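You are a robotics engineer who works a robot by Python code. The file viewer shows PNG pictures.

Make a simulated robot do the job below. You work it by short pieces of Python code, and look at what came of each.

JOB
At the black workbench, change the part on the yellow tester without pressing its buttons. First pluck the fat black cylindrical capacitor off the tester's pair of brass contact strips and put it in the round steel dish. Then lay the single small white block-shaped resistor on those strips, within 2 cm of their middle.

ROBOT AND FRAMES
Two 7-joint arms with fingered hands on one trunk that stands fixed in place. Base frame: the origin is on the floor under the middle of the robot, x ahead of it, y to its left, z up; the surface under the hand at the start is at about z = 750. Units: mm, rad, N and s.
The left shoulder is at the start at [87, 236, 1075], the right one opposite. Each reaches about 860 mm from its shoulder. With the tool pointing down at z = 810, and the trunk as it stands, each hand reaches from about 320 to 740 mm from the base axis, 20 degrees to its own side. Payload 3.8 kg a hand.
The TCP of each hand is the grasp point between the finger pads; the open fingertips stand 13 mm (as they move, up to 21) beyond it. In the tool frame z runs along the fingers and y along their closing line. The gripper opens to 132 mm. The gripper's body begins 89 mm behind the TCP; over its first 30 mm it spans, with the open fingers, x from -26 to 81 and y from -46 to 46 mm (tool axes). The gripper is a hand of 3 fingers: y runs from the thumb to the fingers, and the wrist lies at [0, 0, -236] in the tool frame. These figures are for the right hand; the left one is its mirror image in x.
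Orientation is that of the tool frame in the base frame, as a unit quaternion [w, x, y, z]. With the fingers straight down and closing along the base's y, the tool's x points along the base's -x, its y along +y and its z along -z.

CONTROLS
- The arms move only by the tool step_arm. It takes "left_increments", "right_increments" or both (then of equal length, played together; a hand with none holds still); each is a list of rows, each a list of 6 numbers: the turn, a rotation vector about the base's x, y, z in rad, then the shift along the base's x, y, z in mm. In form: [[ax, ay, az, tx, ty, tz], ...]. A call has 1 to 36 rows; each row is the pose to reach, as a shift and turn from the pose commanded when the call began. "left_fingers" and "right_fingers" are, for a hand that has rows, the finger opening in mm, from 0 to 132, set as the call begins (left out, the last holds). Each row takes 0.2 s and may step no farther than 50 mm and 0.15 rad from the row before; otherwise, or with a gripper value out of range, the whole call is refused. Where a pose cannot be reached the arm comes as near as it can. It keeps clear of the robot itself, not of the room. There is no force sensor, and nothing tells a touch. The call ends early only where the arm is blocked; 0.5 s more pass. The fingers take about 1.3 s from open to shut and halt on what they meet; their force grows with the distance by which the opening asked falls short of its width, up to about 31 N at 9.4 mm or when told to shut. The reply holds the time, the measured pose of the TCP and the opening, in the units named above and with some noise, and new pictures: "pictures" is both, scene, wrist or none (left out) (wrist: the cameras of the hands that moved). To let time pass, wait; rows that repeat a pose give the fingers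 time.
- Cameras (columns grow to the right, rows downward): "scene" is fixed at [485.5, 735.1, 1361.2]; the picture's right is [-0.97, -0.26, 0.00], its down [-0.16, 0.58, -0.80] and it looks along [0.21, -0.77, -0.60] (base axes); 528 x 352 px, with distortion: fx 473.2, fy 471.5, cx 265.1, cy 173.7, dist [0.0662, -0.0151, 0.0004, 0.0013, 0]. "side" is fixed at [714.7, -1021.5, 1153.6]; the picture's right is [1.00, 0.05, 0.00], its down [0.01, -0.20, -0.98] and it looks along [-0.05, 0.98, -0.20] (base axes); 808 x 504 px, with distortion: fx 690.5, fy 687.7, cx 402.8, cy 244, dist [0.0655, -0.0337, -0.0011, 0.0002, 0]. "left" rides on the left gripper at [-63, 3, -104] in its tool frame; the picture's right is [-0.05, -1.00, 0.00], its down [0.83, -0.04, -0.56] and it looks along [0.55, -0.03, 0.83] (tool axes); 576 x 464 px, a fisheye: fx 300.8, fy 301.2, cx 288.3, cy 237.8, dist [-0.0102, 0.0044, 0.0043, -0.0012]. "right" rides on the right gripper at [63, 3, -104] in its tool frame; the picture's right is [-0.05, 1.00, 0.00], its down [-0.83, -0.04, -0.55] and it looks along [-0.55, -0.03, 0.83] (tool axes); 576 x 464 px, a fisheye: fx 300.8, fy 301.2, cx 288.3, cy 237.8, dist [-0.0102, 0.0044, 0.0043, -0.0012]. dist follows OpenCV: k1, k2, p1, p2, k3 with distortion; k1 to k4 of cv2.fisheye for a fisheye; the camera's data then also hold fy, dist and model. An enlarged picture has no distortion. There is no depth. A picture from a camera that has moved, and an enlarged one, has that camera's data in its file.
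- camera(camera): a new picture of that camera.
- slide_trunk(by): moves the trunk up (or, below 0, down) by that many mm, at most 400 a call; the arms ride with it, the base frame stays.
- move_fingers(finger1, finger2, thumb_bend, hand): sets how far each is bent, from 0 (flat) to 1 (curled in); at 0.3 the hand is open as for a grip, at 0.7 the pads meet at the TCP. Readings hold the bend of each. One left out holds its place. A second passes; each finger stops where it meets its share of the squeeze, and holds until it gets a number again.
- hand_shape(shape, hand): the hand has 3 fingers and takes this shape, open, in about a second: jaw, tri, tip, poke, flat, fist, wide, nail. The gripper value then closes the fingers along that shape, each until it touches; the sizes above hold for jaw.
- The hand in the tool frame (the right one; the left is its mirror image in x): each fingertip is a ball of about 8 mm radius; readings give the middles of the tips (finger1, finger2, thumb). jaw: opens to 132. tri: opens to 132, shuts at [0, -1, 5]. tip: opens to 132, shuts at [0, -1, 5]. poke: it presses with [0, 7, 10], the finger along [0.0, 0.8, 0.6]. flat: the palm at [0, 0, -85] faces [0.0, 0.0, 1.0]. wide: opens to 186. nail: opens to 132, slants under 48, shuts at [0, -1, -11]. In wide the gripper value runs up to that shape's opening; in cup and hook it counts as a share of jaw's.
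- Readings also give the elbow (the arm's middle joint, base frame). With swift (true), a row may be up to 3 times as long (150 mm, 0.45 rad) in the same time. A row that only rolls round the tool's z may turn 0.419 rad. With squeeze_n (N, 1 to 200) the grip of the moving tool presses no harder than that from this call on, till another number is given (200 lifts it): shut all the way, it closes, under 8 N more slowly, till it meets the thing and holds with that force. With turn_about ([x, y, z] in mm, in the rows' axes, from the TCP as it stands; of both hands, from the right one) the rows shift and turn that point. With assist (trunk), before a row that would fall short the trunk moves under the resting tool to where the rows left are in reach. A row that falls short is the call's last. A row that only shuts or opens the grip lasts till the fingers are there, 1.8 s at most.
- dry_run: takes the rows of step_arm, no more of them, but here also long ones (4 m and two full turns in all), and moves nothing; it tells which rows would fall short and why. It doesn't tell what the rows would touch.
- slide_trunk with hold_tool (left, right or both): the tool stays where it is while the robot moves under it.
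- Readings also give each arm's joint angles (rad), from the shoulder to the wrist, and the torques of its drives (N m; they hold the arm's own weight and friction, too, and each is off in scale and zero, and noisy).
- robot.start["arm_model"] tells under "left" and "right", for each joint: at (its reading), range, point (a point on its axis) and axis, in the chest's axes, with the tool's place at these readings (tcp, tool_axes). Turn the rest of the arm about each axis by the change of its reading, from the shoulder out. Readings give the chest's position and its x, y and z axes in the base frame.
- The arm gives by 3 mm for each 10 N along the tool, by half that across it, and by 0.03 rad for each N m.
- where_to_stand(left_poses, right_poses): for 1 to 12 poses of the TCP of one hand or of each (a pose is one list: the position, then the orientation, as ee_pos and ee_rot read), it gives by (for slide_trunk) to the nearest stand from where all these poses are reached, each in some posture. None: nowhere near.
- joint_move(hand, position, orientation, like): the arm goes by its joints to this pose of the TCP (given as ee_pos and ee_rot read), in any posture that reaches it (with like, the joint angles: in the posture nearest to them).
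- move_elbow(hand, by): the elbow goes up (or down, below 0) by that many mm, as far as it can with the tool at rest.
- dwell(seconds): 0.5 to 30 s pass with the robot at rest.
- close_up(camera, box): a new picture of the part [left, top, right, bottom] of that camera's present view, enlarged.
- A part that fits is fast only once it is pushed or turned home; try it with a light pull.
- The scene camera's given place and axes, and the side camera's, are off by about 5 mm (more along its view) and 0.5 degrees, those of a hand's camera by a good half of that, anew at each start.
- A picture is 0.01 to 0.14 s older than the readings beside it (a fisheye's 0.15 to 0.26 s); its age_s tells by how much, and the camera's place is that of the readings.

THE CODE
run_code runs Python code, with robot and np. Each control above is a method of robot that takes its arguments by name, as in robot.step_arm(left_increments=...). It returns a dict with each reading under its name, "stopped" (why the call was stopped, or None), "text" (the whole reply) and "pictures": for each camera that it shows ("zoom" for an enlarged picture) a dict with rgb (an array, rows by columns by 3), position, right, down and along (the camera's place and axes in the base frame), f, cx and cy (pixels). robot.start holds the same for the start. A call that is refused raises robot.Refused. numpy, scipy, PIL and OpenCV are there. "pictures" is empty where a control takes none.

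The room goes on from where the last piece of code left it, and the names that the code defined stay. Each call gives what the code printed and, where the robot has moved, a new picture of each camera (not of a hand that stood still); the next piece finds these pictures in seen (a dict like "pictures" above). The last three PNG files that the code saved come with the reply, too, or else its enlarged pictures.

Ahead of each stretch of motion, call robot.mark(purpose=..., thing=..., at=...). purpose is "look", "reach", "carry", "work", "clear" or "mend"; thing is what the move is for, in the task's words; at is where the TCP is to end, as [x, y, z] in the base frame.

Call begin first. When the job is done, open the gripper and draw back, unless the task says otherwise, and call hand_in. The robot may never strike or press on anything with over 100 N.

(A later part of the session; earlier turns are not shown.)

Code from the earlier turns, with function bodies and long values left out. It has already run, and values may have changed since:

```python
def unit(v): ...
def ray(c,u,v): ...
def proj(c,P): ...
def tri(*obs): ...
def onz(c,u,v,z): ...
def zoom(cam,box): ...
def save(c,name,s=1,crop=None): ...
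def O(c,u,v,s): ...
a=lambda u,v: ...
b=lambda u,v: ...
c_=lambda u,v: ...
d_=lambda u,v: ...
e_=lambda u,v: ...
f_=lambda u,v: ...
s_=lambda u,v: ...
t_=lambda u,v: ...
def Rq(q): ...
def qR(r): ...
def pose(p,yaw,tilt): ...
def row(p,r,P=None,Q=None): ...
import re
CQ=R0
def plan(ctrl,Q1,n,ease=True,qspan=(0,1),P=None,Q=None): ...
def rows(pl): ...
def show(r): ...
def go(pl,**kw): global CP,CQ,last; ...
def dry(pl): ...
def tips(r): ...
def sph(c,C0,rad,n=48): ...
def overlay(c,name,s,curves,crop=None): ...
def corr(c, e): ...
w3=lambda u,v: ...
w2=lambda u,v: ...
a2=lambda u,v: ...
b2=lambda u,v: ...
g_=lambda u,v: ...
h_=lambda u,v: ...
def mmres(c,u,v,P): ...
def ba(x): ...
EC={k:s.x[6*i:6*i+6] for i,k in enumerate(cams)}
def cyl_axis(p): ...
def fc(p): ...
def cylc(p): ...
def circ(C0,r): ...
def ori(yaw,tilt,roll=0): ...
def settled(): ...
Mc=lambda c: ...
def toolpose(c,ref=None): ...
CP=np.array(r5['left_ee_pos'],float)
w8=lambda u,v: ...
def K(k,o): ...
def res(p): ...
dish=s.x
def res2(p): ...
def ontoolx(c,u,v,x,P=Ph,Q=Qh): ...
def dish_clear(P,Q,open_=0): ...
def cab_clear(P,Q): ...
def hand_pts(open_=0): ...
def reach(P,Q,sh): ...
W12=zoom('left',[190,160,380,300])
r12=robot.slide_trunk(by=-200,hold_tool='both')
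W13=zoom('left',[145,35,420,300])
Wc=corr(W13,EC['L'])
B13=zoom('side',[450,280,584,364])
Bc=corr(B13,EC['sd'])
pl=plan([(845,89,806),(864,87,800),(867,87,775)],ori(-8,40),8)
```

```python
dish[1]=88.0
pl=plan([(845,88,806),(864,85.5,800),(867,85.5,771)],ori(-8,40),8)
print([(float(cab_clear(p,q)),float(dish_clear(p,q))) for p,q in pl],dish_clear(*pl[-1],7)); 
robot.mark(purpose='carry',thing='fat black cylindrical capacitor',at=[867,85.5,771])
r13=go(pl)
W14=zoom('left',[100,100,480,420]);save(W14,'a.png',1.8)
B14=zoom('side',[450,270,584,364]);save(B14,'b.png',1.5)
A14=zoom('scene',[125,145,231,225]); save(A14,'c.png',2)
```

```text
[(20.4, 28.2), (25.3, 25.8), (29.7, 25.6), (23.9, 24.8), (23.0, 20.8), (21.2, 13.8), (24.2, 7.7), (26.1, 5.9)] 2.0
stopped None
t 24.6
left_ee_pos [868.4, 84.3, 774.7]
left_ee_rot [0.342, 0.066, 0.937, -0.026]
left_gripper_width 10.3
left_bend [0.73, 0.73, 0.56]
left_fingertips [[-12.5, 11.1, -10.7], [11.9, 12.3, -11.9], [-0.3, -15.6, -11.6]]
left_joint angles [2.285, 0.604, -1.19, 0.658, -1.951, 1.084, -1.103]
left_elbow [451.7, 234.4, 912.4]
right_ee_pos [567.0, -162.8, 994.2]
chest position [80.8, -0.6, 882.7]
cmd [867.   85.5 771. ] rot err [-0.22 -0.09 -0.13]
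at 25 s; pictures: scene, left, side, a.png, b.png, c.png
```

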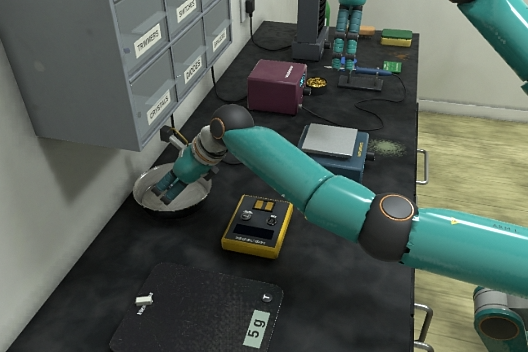

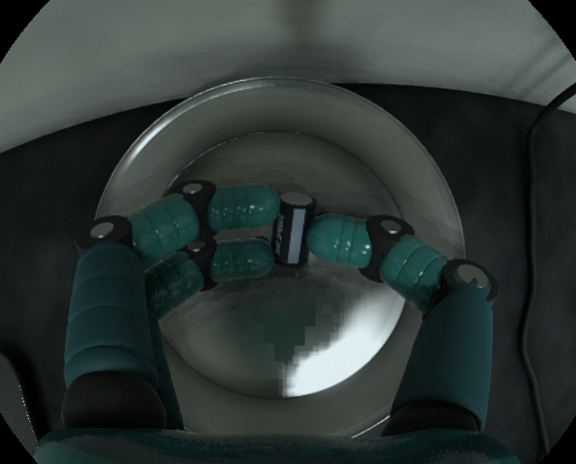

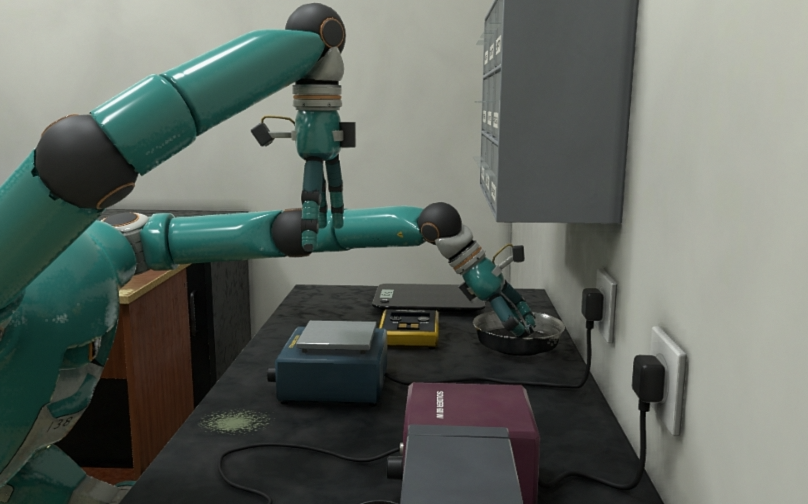

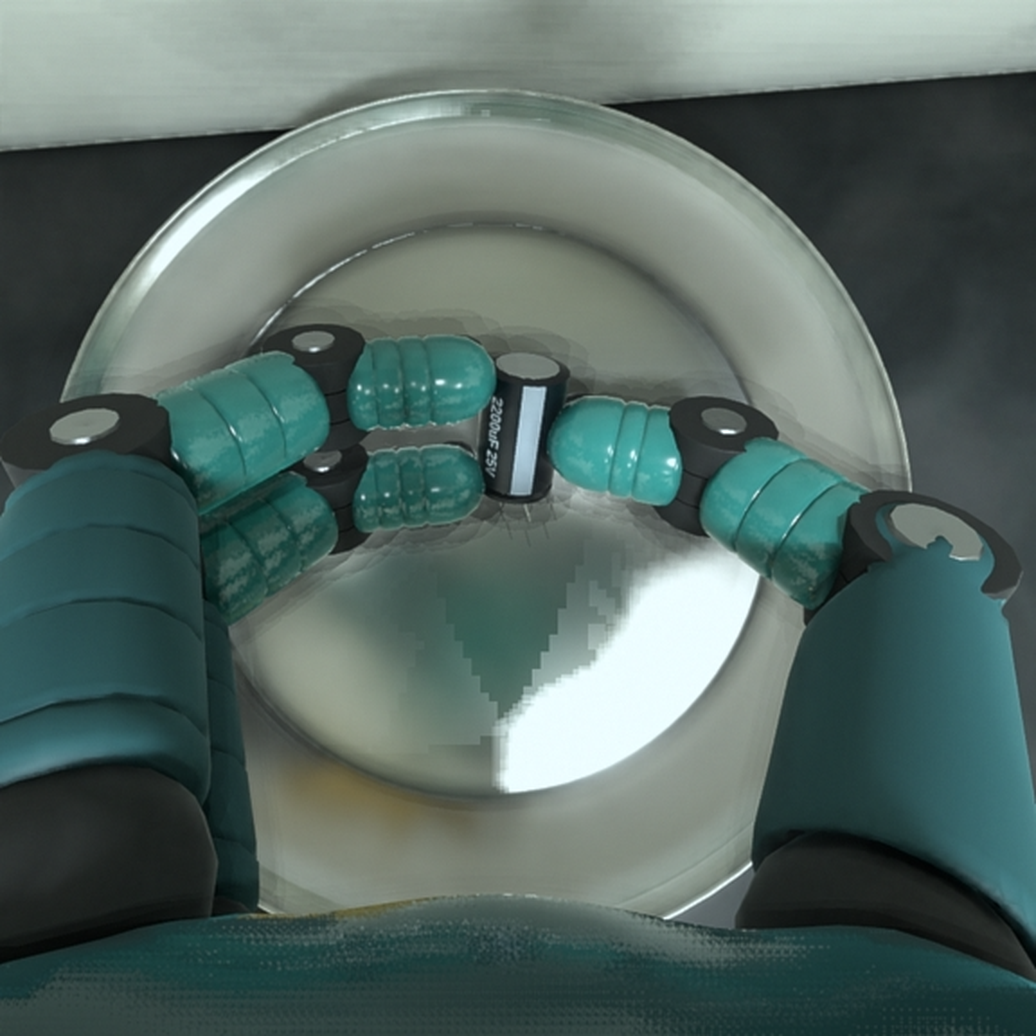

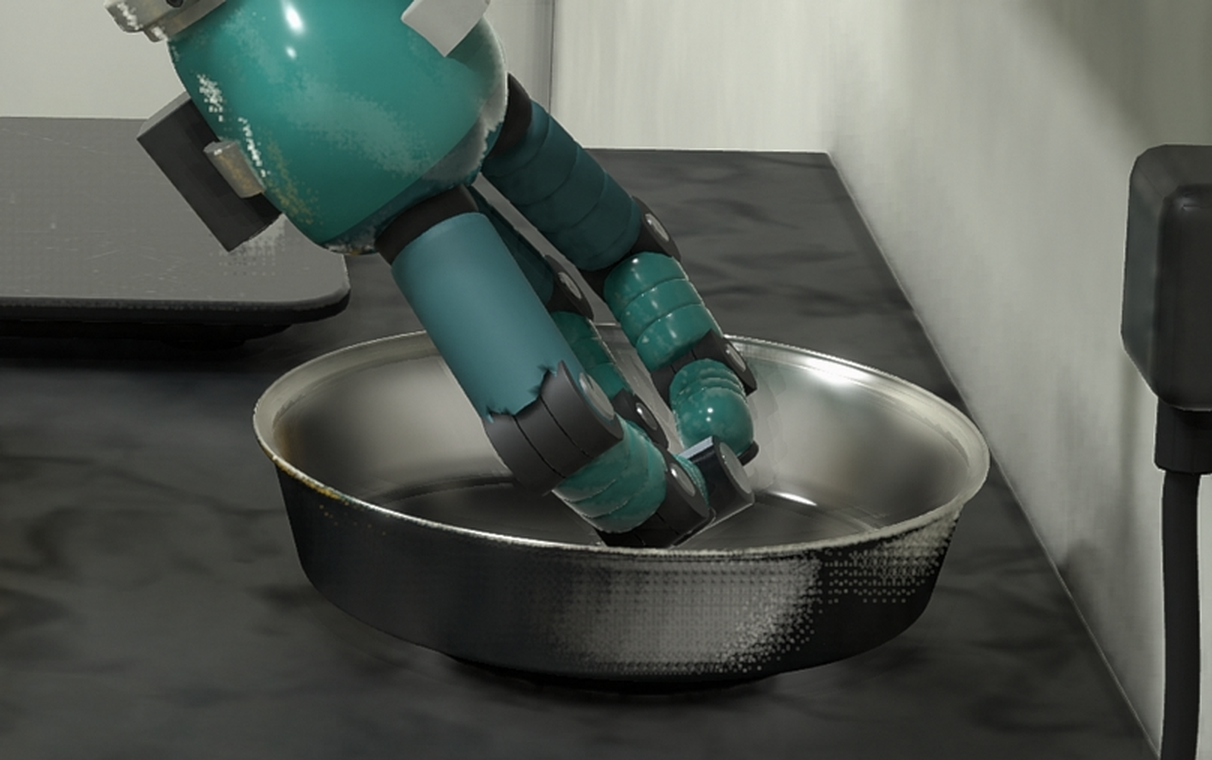

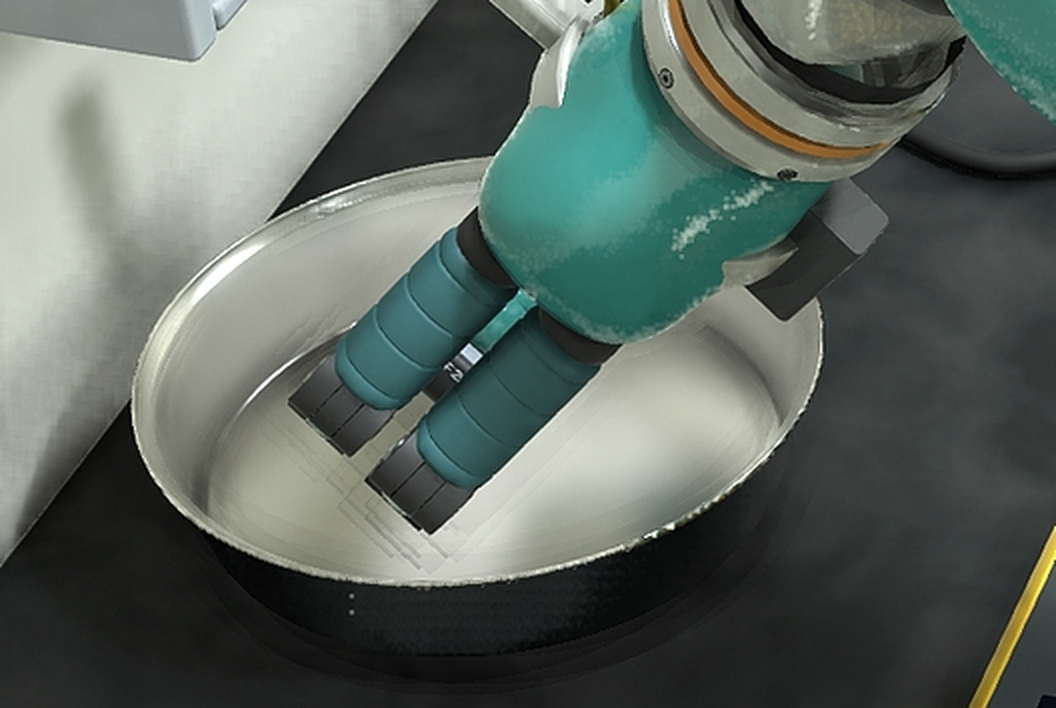

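```python
robot.mark(purpose='clear',thing='fat black cylindrical capacitor',at=[867,85.5,776])
r14=go([(CP+[0,0,4],CQ),(CP+[0,0,5],CQ),(CP+[0,0,5.5],CQ)],left_fingers=27)
W14=zoom('left',[100,100,480,420]);save(W14,'a.png',1.8)
B14=zoom('side',[450,280,584,364]);Bc=corr(B14,EC['sd'])
overlay(Bc,'b.png',1.6,[(circ([dish[0],90.5,dish[2]],dish[3]),(255,0,0))])
```

```text
stopped None
t 25.7
left_ee_pos [867.4, 83.3, 777.5]
left_ee_rot [0.34, 0.065, 0.938, -0.024]
left_gripper_width 23.5
left_bend [0.68, 0.68, 0.5]
left_fingertips [[-12.0, 21.0, -10.7], [11.4, 20.1, -10.8], [-0.4, -22.7, -12.6]]
left_joint angles [2.29, 0.6, -1.19, 0.649, -1.948, 1.089, -1.108]
left_elbow [451.1, 233.1, 912.5]
right_ee_pos [567.4, -162.8, 994.0]
chest position [81.2, -0.5, 882.5]
cmd [867.   85.5 776.5] rot err [-0.03  0.15  0.05]
at 26 s; pictures: scene, left, side, a.png, b.png
```

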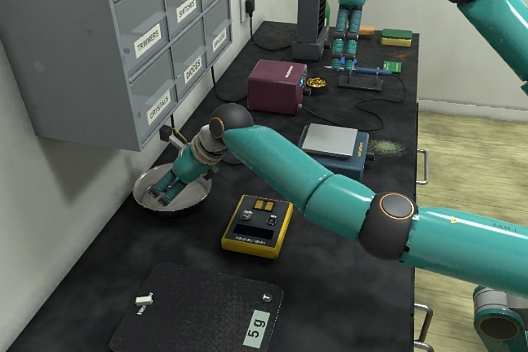

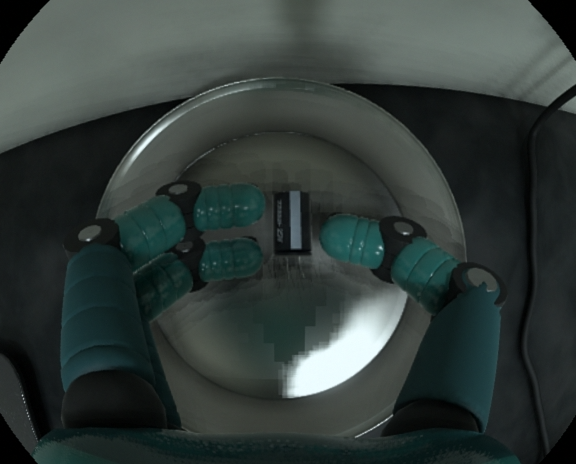

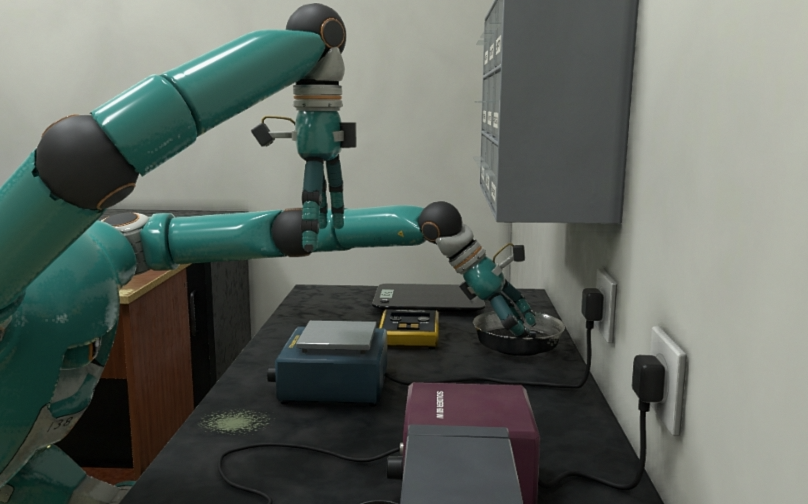

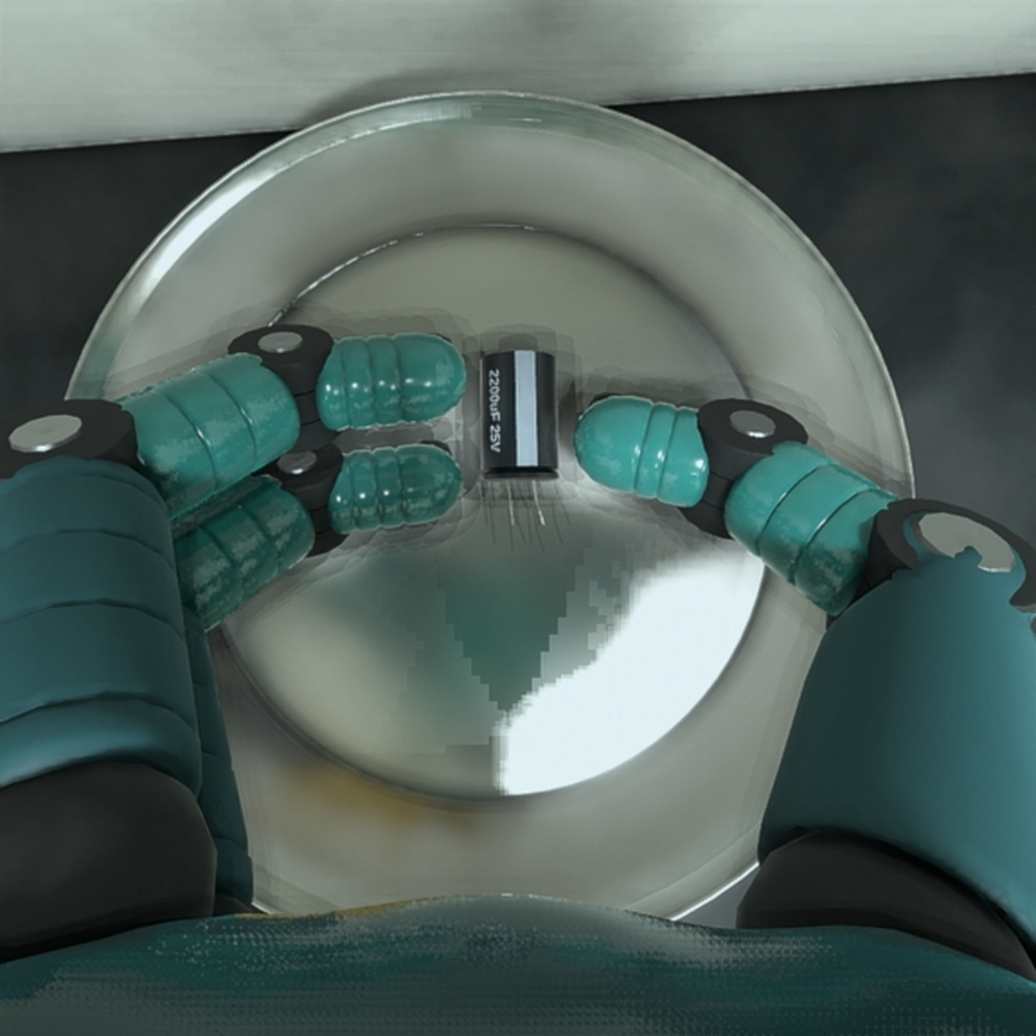

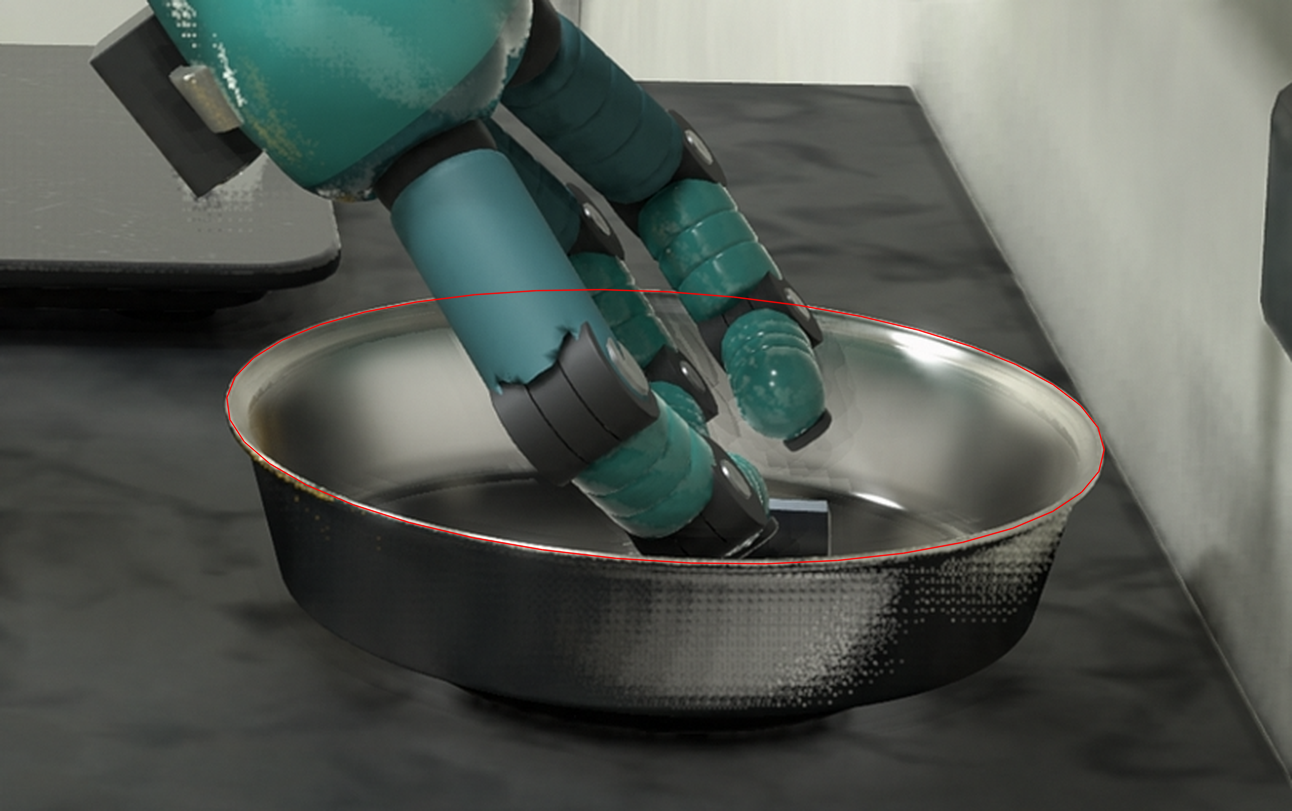

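```python
for tilt in(11,12,13,14,15,16):
    for z in(769,800):
        t=robot.dry_run(left_increments=[row((790,339.5,z),ori(21.4,tilt,4),CP,CQ)])['text'].split('left fingertips')[0]
        print(tilt,z,'OK' if 'every' in t else re.findall(r'short by [\d.]+',t),end=' | ')
    print()
D2=zoom('scene',[105,272,193,331]);F2=zoom('side',[400,265,534,349])
save(D2,'a.png',2);save(F2,'b.png',4,crop=(330,110,560,290))
```

```text
11 769 ['short by 43.0'] | 11 800 ['short by 65.0'] | 
12 769 ['short by 32.0'] | 12 800 ['short by 54.0'] | 
13 769 ['short by 19.0'] | 13 800 ['short by 38.0'] | 
14 769 OK | 14 800 ['short by 27.0'] | 
15 769 OK | 15 800 ['short by 10.0'] | 
16 769 OK | 16 800 OK |
at 26 s; pictures: scene, side, a.png, b.png
```

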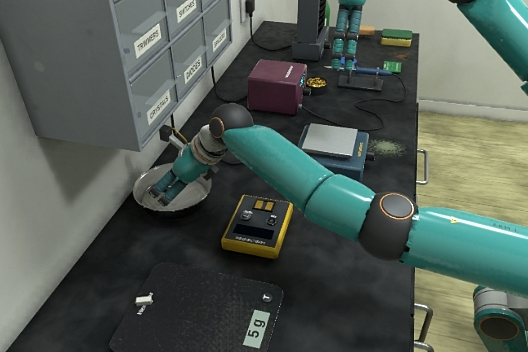

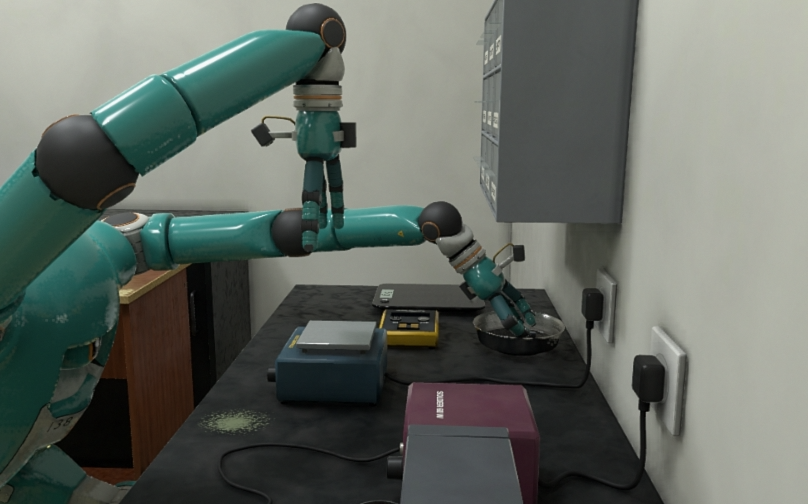

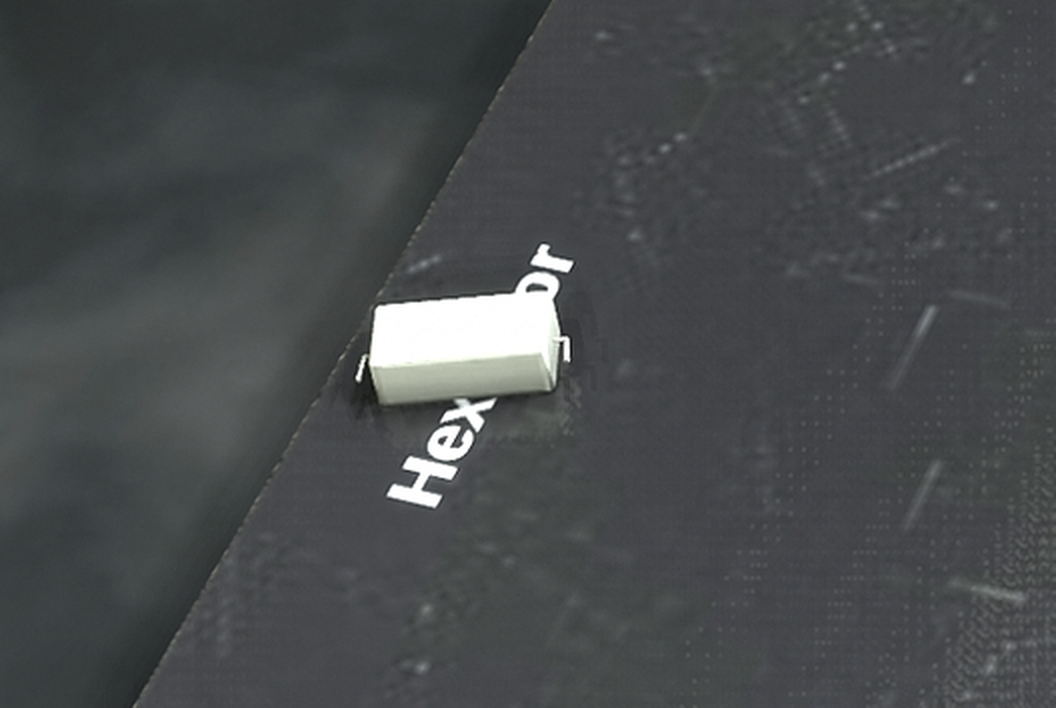

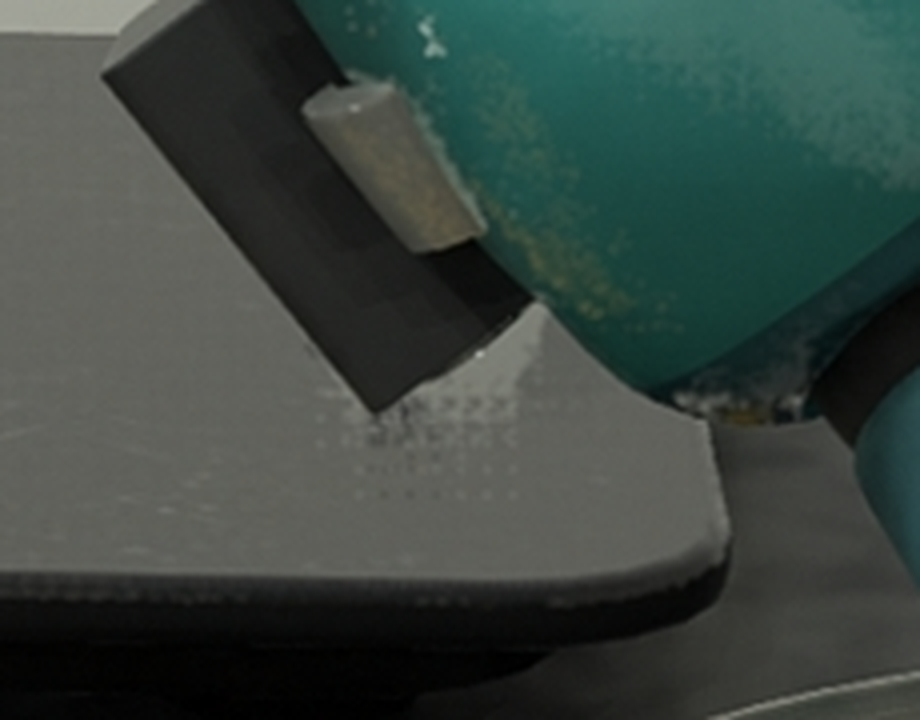

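```python
def cab_clear(P,Q):
    m=1e9
    for t,r in[((0,0,-236),42),((0,0,-190),42),((0,0,-150),40),((-63,3,-104),28),((-55,0,-135),12)]:
        p=P+Q.apply(t);q=np.clip(p,[778,-125,997],[945,268,1400]);m=min(m,np.linalg.norm(p-q)-r)
    return round(float(m),1)
pl=plan([(866,86,835),(770,80,835),(740,200,835),(758,328,830),(782,336.5,793)],ori(21.4,15.5,4),15,qspan=(0.22,0.95))
pp=CP
for p,q in pl: print(p.round(0),round(np.linalg.norm(p-pp)),cab_clear(p,q),dish_clear(p,q,7)); pp=p
dry(pl)
```

```text
[867.  86. 781.] 4 29.0 8.8
[863.  86. 792.] 12 26.9 16.8
[852.  88. 807.] 19 22.4 24.5
[833.  95. 819.] 24 27.2 24.4
[811. 112. 826.] 28 19.8 27.1
[792. 136. 830.] 31 17.7 38.3
[777. 166. 831.] 33 16.4 42.4
[767. 198. 830.] 34 17.6 49.8
[762. 231. 828.] 33 20.1 62.7
[761. 262. 824.] 31 19.3 79.0
[763. 290. 819.] 28 25.4 94.1
[768. 313. 813.] 24 19.9 103.8
[774. 328. 804.] 19 14.1 109.5
[780. 335. 796.] 12 15.9 110.8
[782. 336. 793.] 4 15.8 110.1
every row is in reach
left fingertips at the last pose, as now bent (base frame): [[783.0, 357.0, 808.0], [762.0, 349.0, 801.0], [788.0, 312.0, 802.0]]
at 26 s; pictures: scene, side
```

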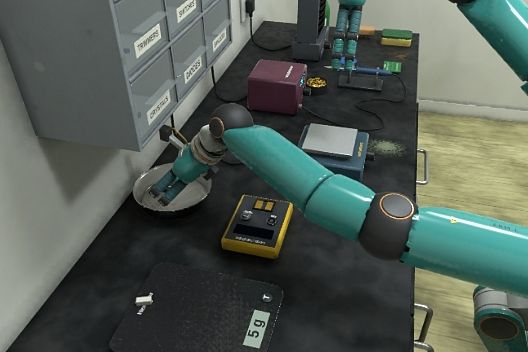

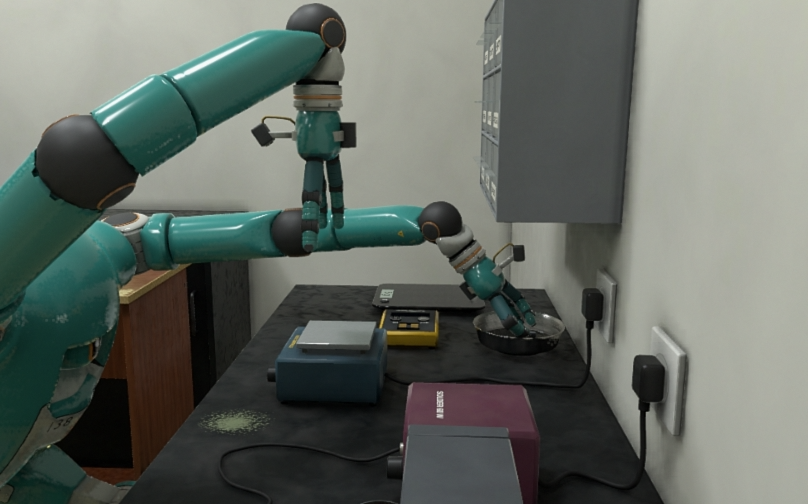

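```python
pl=plan([(866,86,832),(768,80,830),(735,200,830),(756,328,828),(782,336.5,793)],ori(21.4,15.5,4),15,qspan=(0.22,0.97))
print([(cab_clear(p,q),float(dish_clear(p,q,7))) for p,q in pl])
robot.mark(purpose='reach',thing='small white block-shaped resistor',at=[782,336.5,793])
r15=go(pl,left_fingers=21)
W15=zoom('left',[190,130,380,300]);save(W15,'a.png',2)
D3=zoom('scene',[105,262,193,321]);F3=zoom('side',[400,245,534,329])
save(D3,'b.png',2);save(F3,'c.png',4,crop=(320,120,580,380))
```

```text
[(29.0, 8.7), (27.3, 16.6), (24.2, 23.2), (29.6, 21.5), (23.7, 23.6), (21.5, 34.4), (20.6, 39.3), (21.7, 48.1), (23.7, 62.1), (23.6, 79.0), (27.8, 94.2), (23.7, 104.0), (17.3, 109.7), (16.1, 110.8), (15.8, 110.1)]
stopped None
t 29.0
left_ee_pos [781.7, 335.5, 791.6]
left_ee_rot [0.127, -0.178, 0.974, 0.058]
left_gripper_width 20.8
left_bend [0.69, 0.69, 0.53]
left_fingertips [[-12.2, 19.0, -10.4], [12.4, 18.2, -10.3], [-0.1, -20.1, -12.3]]
left_joint angles [2.358, 0.853, -1.234, 0.469, -1.836, 1.604, -1.094]
left_elbow [440.2, 309.3, 948.9]
right_ee_pos [567.4, -162.8, 993.9]
chest position [81.3, -0.6, 882.5]
cmd [782.  336.5 793. ] rot err [-0.07 -0.12 -0.16]
at 29 s; pictures: scene, left, side, a.png, b.png, c.png
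```

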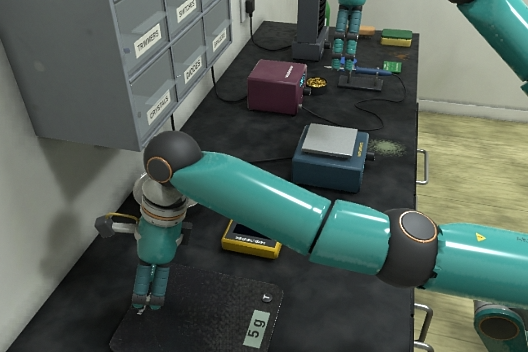

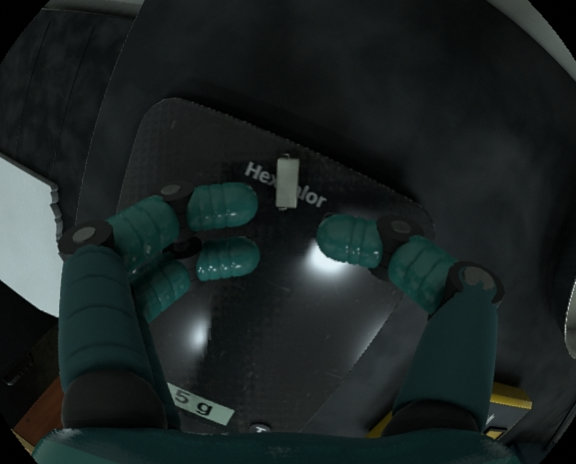

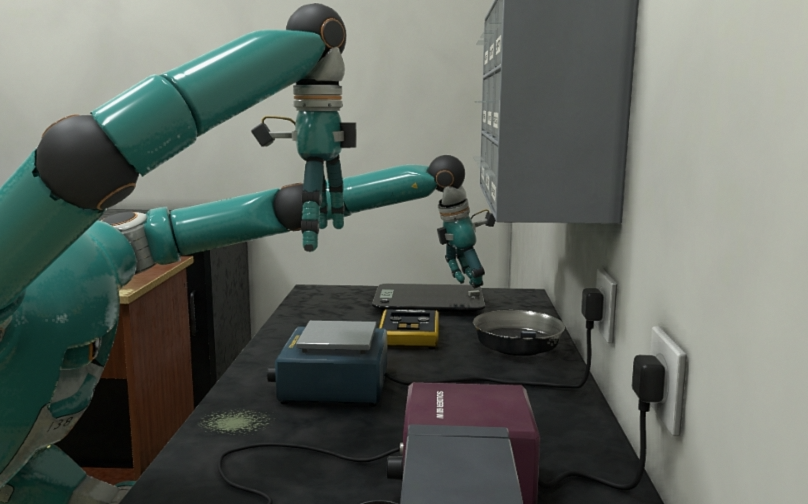

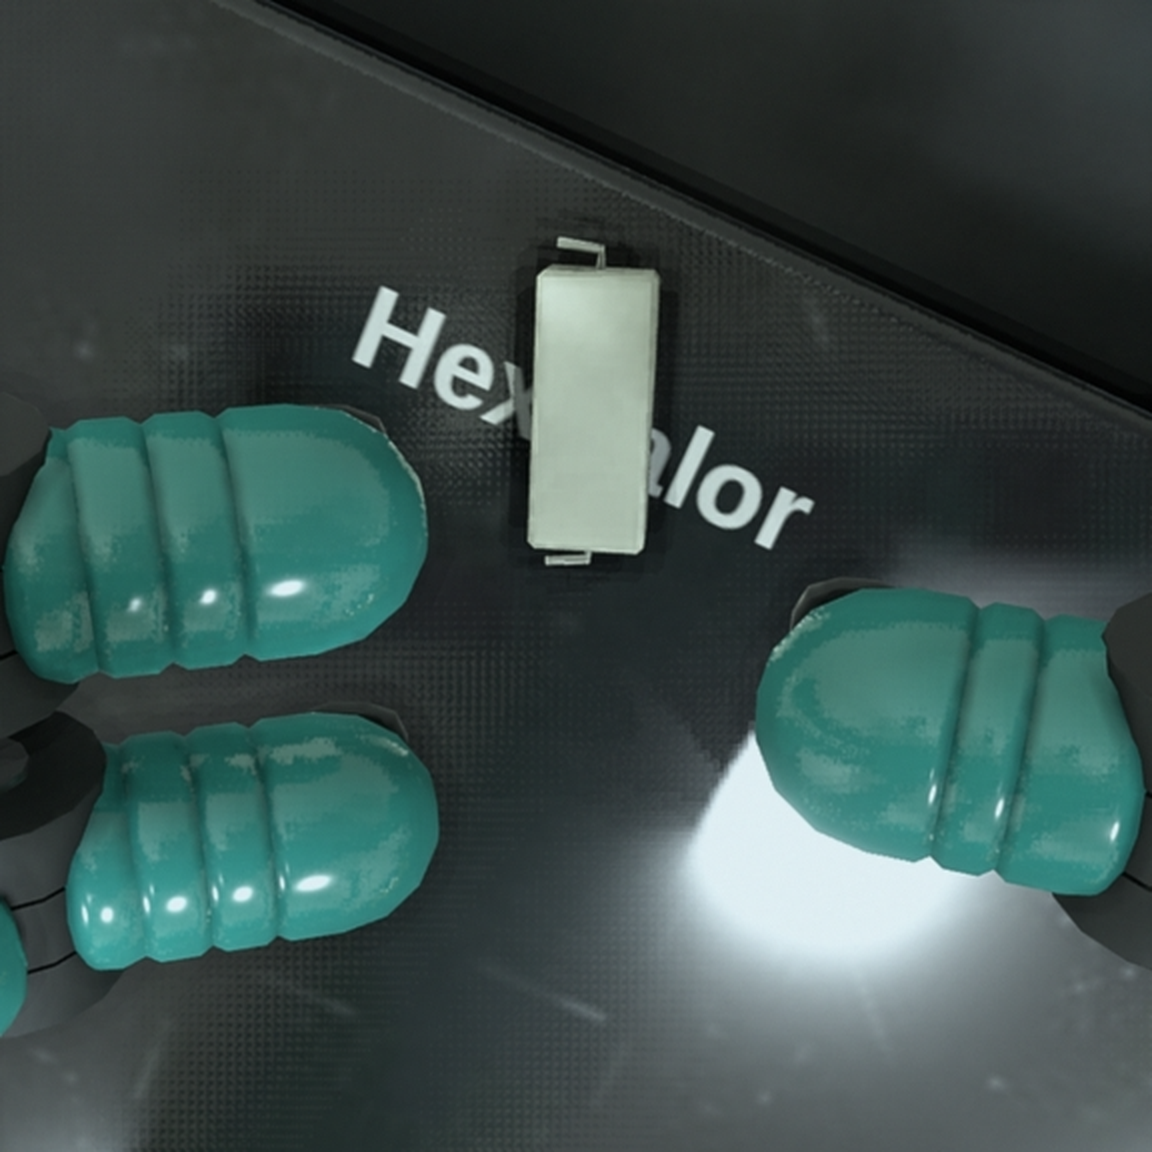

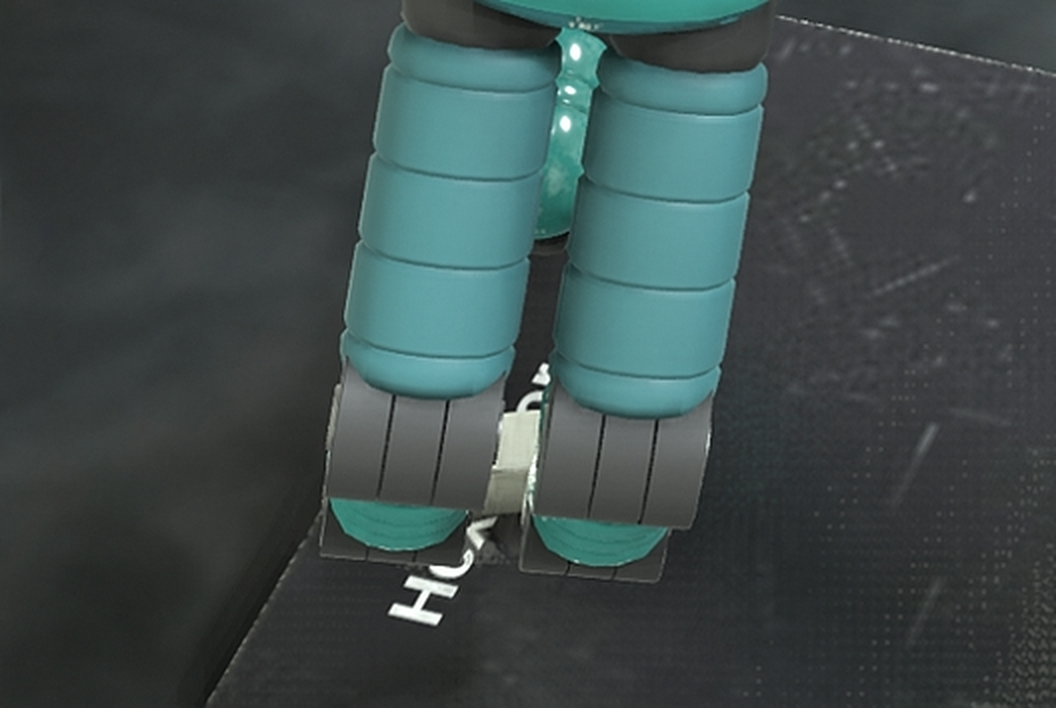

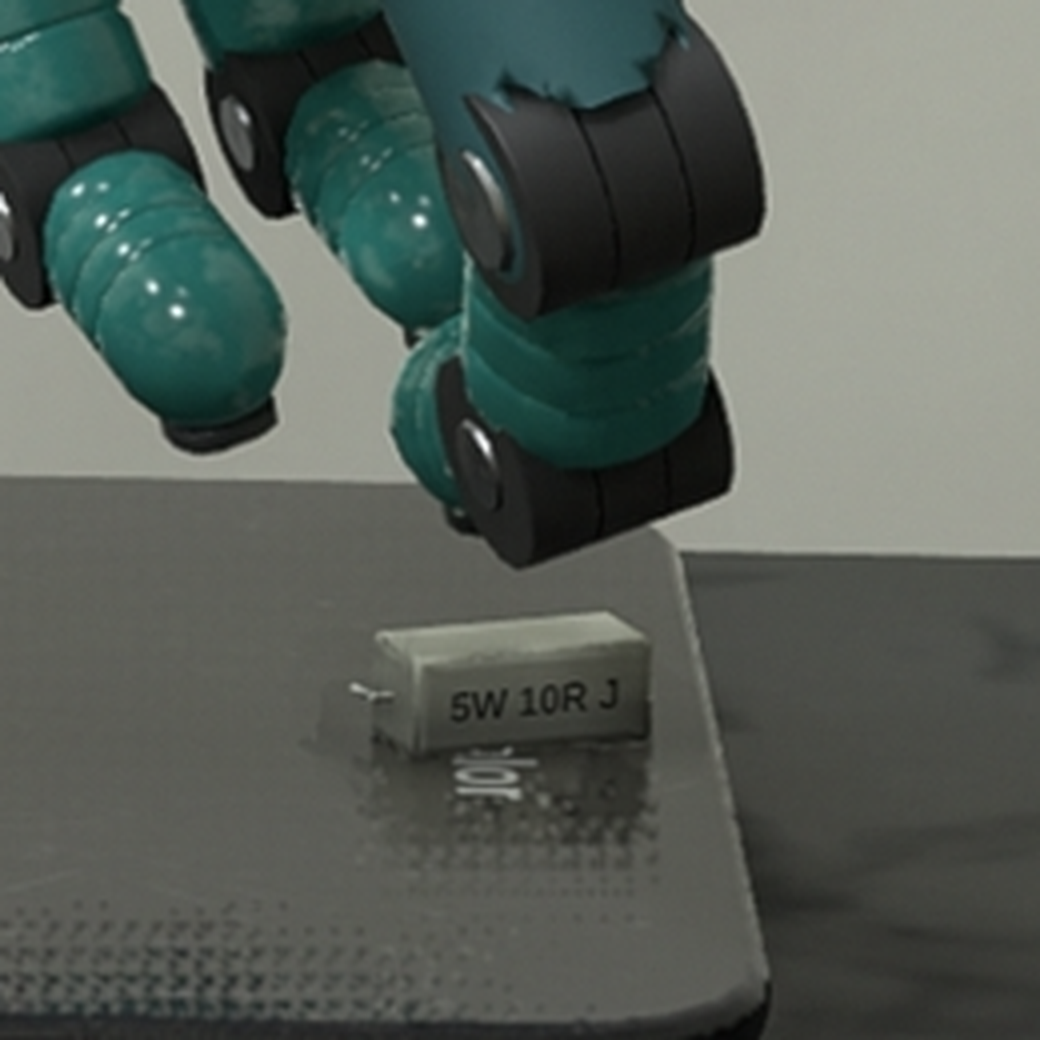

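```python
Wc=corr(W15,EC['L']);Fc=corr(F3,EC['sd'])
w=lambda u,v:O(Wc,u,v,2); f3=lambda u,v:O(Fc,u+1280,v+480,4)
bf1=tri(w(301,531),f3(440,238));bf2=tri(w(326,825),f3(192,332));bt=tri(w(891,723),f3(497,412))
print(bf1,bf2,bt); print(np.round(tips(r15),1))
cs=[tri(w(660,274),f3(651,640)),tri(w(644,553),f3(416,660)),tri(w(527,548),f3(375,632)),tri(w(535,272),f3(607,611))]
for c in cs: print(c)
cs=np.array([c[0] for c in cs]);rc=cs.mean(0);ax=(cs[0]+cs[3]-cs[1]-cs[2])/2
print(rc,np.degrees(np.arctan2(ax[1],ax[0])),np.linalg.norm(ax),np.linalg.norm((cs[2]+cs[3]-cs[0]-cs[1])/2))
o,d=ray(*f3(417,757));t=(cs[1][1]-o[1])/d[1];print('bottom',(o+d*t).round(1))
o,d=ray(*f3(416,660));t=(cs[1][1]-o[1])/d[1];print('top',(o+d*t).round(1))
off=np.mean([bf2[0],bt[0]],0)-np.mean(tips(r15)[1:],0);print('off',off)
v=bf1[0]-bf2[0];print('hand yaw',np.degrees(np.arctan2(v[1],v[0])))
```

```text
(array([782.8, 354.1, 807. ]), [0.0, 0.0]) (array([761.8, 345.8, 800.5]), [0.1, 0.1]) (array([786. , 313.7, 802.5]), [0.0, 0.0])
[[783.5 355.6 806.2]
 [761.6 346.7 799.4]
 [786.3 314.9 802.1]]
(array([802.6, 339.9, 775.8]), [1.9, 1.9])
(array([782.3, 331.9, 775.7]), [1.6, 1.6])
(array([778.9, 340.8, 775.6]), [1.4, 1.4])
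(array([799.1, 348.8, 775.8]), [1.6, 1.6])
[790.725 340.35  775.725] 21.557079285037737 21.773493059222325 9.545417748846853
bottom [781.  331.9 767.6]
top [780.7 331.9 776.1]
off [-0.01900994 -1.03654937  0.7537124 ]
hand yaw 21.565819615415347
at 29 s; pictures: none, as the robot has not moved
```

```python
RCN=np.array([789.0,339.2]); RYAW=21.5; ZS=767.4
a_=np.array([np.cos(np.radians(RYAW)),np.sin(np.radians(RYAW)),0]);n_=np.array([-a_[1],a_[0],0])
def geom(Q,yf,yt,y1):
    f2=np.array([12.2,yf,-10.5]);th=np.array([0,yt,-12.]);f1=np.array([-12.2,y1,-10.5])
    d={'f2':f2,'th':th,'f1':f1}
    for k,c,s_,w_,dz in(('f2',f2,-5.7,5.3,9.2),('f1',f1,-5.7,5.3,9.2),('th',th,6.3,5.5,10.2)):
        d[k+'nl']=c+[w_,s_,dz];d[k+'nu']=c+[-w_,s_,dz]
    return {k:Q.apply(v) for k,v in d.items()}
def design(yaw,tilt,roll,pr=True):
    Q=ori(yaw,tilt,roll);g=geom(Q,10.6,-12.2,6);go_=geom(Q,18.4,-20.1,19)
    M=(g['f2']+g['th'])/2
    P=np.r_[RCN-M[:2],ZS-min(go_['f2nl'][2],go_['thnl'][2])]
    if pr:
        for nm,gg in(('closed',g),('open',go_)):
            print(nm,{k:tuple(np.round([(P+v-np.r_[RCN,0])@a_,(P+v-np.r_[RCN,0])@n_,(P+v)[2]-ZS],1).tolist()) for k,v in gg.items()})
    return P,Q
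for tilt in(12,13,14,15):
    P,Q=design(-4,tilt,4.5,tilt==14)
    for dz in(0,14):
        t=robot.dry_run(left_increments=[row(P+[0,0,dz],Q,CP,CQ)])['text'].split('left fingertips')[0]
        print(tilt,(P+[0,0,dz]).round(1),'OK' if 'every' in t else re.findall(r'short by [\d.]+',t),cab_clear(P+[0,0,dz],Q))
```

```text
12 [797.4 340.2 768.8] ['short by 16.0'] 23.3
12 [797.4 340.2 782.8] ['short by 13.0'] 23.3
13 [797.6 340.2 769.1] ['short by 12.0'] 25.4
13 [797.6 340.2 783.1] ['short by 10.0'] 25.4
closed {'f2': (-0.2, 12.9, 10.0), 'th': (0.2, -12.9, 12.6), 'f1': (19.0, -1.9, 15.5), 'f2nl': (-4.9, 9.7, -0.6), 'f2nu': (4.3, 5.1, 1.9), 'f1nl': (14.2, -5.0, 4.9), 'f1nu': (23.4, -9.6, 7.5), 'thnl': (0.7, -5.2, 1.9), 'thnu': (10.2, -10.0, 4.6)}
open {'f2': (3.1, 19.9, 10.6), 'th': (-3.2, -20.0, 12.0), 'f1': (24.6, 9.8, 16.6), 'f2nl': (-1.6, 16.8, 0.0), 'f2nu': (7.6, 12.1, 2.6), 'f1nl': (19.8, 6.7, 5.9), 'f1nu': (29.0, 2.1, 8.5), 'thnl': (-2.7, -12.3, 1.3), 'thnu': (6.9, -17.1, 4.0)}
14 [797.7 340.1 769.4] ['short by 7.0'] 27.8
14 [797.7 340.1 783.4] ['short by 8.0'] 27.8
15 [797.9 340.1 769.7] OK 30.2
15 [797.9 340.1 783.7] ['short by 3.0'] 30.2
at 29 s; pictures: scene, side
```

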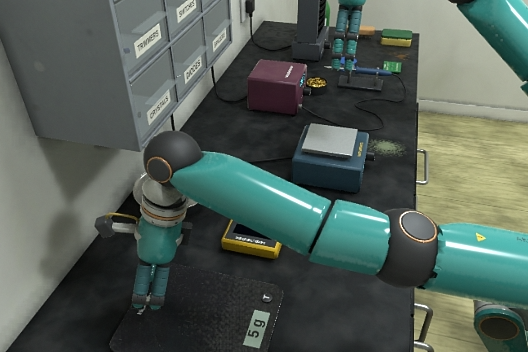

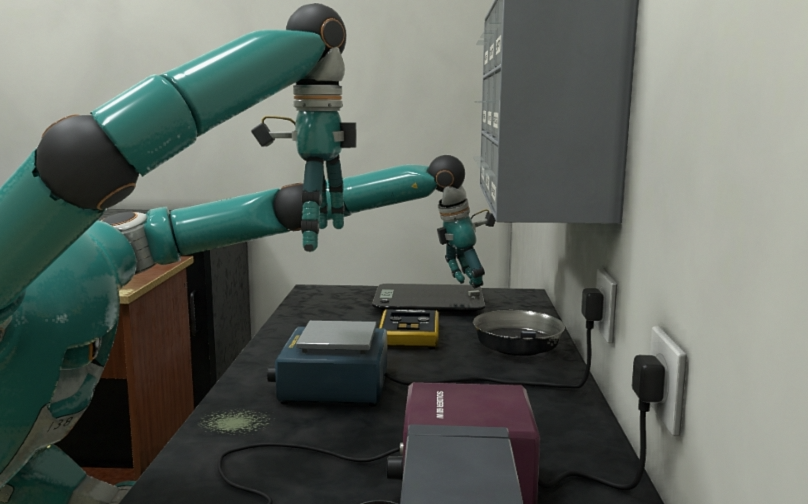

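```python
P,Q=design(-2,16.5,7)
tgt=P+np.array([0.3,1.3,1.3])
pl=plan([tgt+[-2,0,19],tgt+[0,0,14],tgt],Q,8,qspan=(0,0.55))
for p,q in pl:
    g=geom(q,18.4,-20.1,19); print(p.round(1),cab_clear(p,q),{k:tuple(np.round([(p+g[k]-np.r_[RCN,0])@a_,(p+g[k]-np.r_[RCN,0])@n_,(p+g[k])[2]-ZS],0).tolist()) for k in('f2nu','f1nl','f1nu','thnl')})
dry(pl)
```

```text
closed {'f2': (-0.5, 12.9, 10.0), 'th': (0.5, -12.9, 12.1), 'f1': (18.8, -1.4, 16.3), 'f2nl': (-4.6, 9.8, -1.0), 'f2nu': (4.6, 5.5, 2.0), 'f1nl': (14.7, -4.4, 5.4), 'f1nu': (23.9, -8.8, 8.4), 'thnl': (1.4, -4.9, 1.6), 'thnu': (10.9, -9.5, 4.7)}
open {'f2': (2.5, 20.0, 10.9), 'th': (-2.6, -20.1, 11.1), 'f1': (23.9, 10.4, 17.9), 'f2nl': (-1.5, 16.9, 0.0), 'f2nu': (7.7, 12.6, 3.0), 'f1nl': (19.9, 7.4, 7.0), 'f1nu': (29.1, 3.0, 9.9), 'thnl': (-1.7, -12.1, 0.6), 'thnu': (7.8, -16.7, 3.7)}
[783.3 337.  792.7] 16.5 {'f2nu': (-13.0, 13.0, 26.0), 'f1nl': (1.0, 13.0, 29.0), 'f1nu': (11.0, 12.0, 32.0), 'thnl': (-12.0, -14.0, 25.0)}
[786.6 338.2 791.8] 18.6 {'f2nu': (-8.0, 13.0, 25.0), 'f1nl': (5.0, 12.0, 29.0), 'f1nu': (15.0, 11.0, 32.0), 'thnl': (-10.0, -13.0, 23.0)}
[791.1 339.9 790. ] 21.7 {'f2nu': (-2.0, 14.0, 23.0), 'f1nl': (11.0, 11.0, 27.0), 'f1nu': (21.0, 8.0, 30.0), 'thnl': (-7.0, -12.0, 21.0)}
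[795.4 341.3 786.3] 26.0 {'f2nu': (5.0, 14.0, 20.0), 'f1nl': (17.0, 9.0, 24.0), 'f1nu': (27.0, 5.0, 27.0), 'thnl': (-4.0, -11.0, 17.0)}
[797.6 341.9 781. ] 26.6 {'f2nu': (8.0, 14.0, 14.0), 'f1nl': (20.0, 9.0, 18.0), 'f1nu': (29.0, 4.0, 21.0), 'thnl': (-2.0, -11.0, 12.0)}
[798.3 342.1 775.9] 26.3 {'f2nu': (8.0, 14.0, 9.0), 'f1nl': (21.0, 9.0, 13.0), 'f1nu': (30.0, 4.0, 16.0), 'thnl': (-1.0, -11.0, 7.0)}
[798.4 342.1 772.2] 26.2 {'f2nu': (8.0, 14.0, 6.0), 'f1nl': (21.0, 8.0, 10.0), 'f1nu': (30.0, 4.0, 13.0), 'thnl': (-1.0, -11.0, 3.0)}
[798.4 342.1 770.8] 26.2 {'f2nu': (8.0, 14.0, 4.0), 'f1nl': (21.0, 8.0, 8.0), 'f1nu': (30.0, 4.0, 11.0), 'thnl': (-1.0, -11.0, 2.0)}
every row is in reach
left fingertips at the last pose, as now bent (base frame): [[808.0, 358.0, 785.0], [785.0, 359.0, 779.0], [795.0, 320.0, 779.0]]
at 29 s; pictures: scene, side
```

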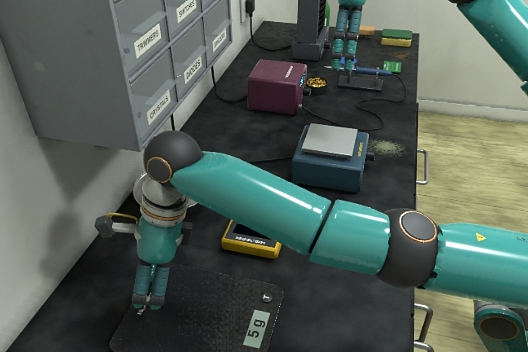

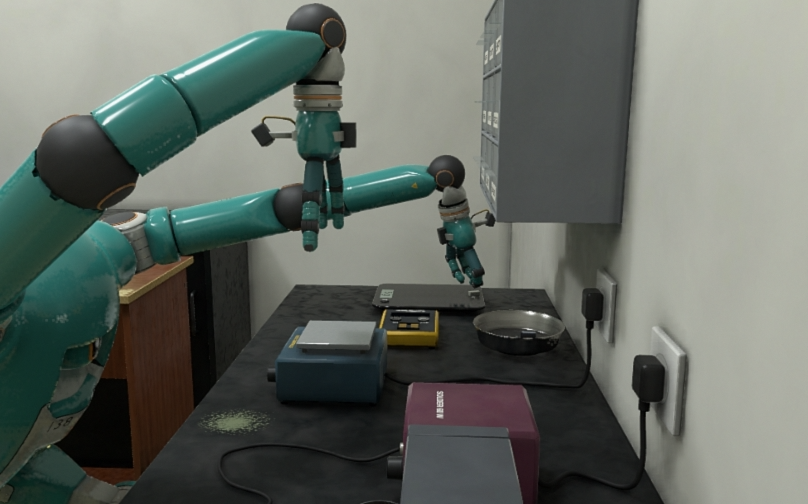

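```python
robot.mark(purpose='reach',thing='small white block-shaped resistor',at=[float(x) for x in tgt])
r16=go(pl)
W16=zoom('left',[190,150,380,320]);save(W16,'a.png',2)
D4=zoom('scene',[100,262,290,352]);F4=zoom('side',[400,245,534,329])
save(D4,'b.png',2);save(F4,'c.png',4,crop=(340,150,600,410))
```

```text
stopped None
t 30.8
left_ee_pos [799.0, 341.0, 770.6]
left_ee_rot [0.145, 0.023, 0.987, 0.059]
left_gripper_width 20.8
left_bend [0.69, 0.69, 0.53]
left_fingertips [[-12.2, 19.0, -10.4], [12.4, 18.2, -10.3], [-0.1, -20.1, -12.3]]
left_joint angles [2.307, 0.878, -1.218, 0.48, -1.799, 1.496, -1.511]
left_elbow [436.8, 320.5, 937.8]
right_ee_pos [567.4, -162.6, 993.9]
chest position [81.2, -0.5, 882.5]
cmd [798.4 342.1 770.8] rot err [ 0.08 -0.12  0.35]
at 31 s; pictures: scene, left, side, a.png, b.png, c.png
```

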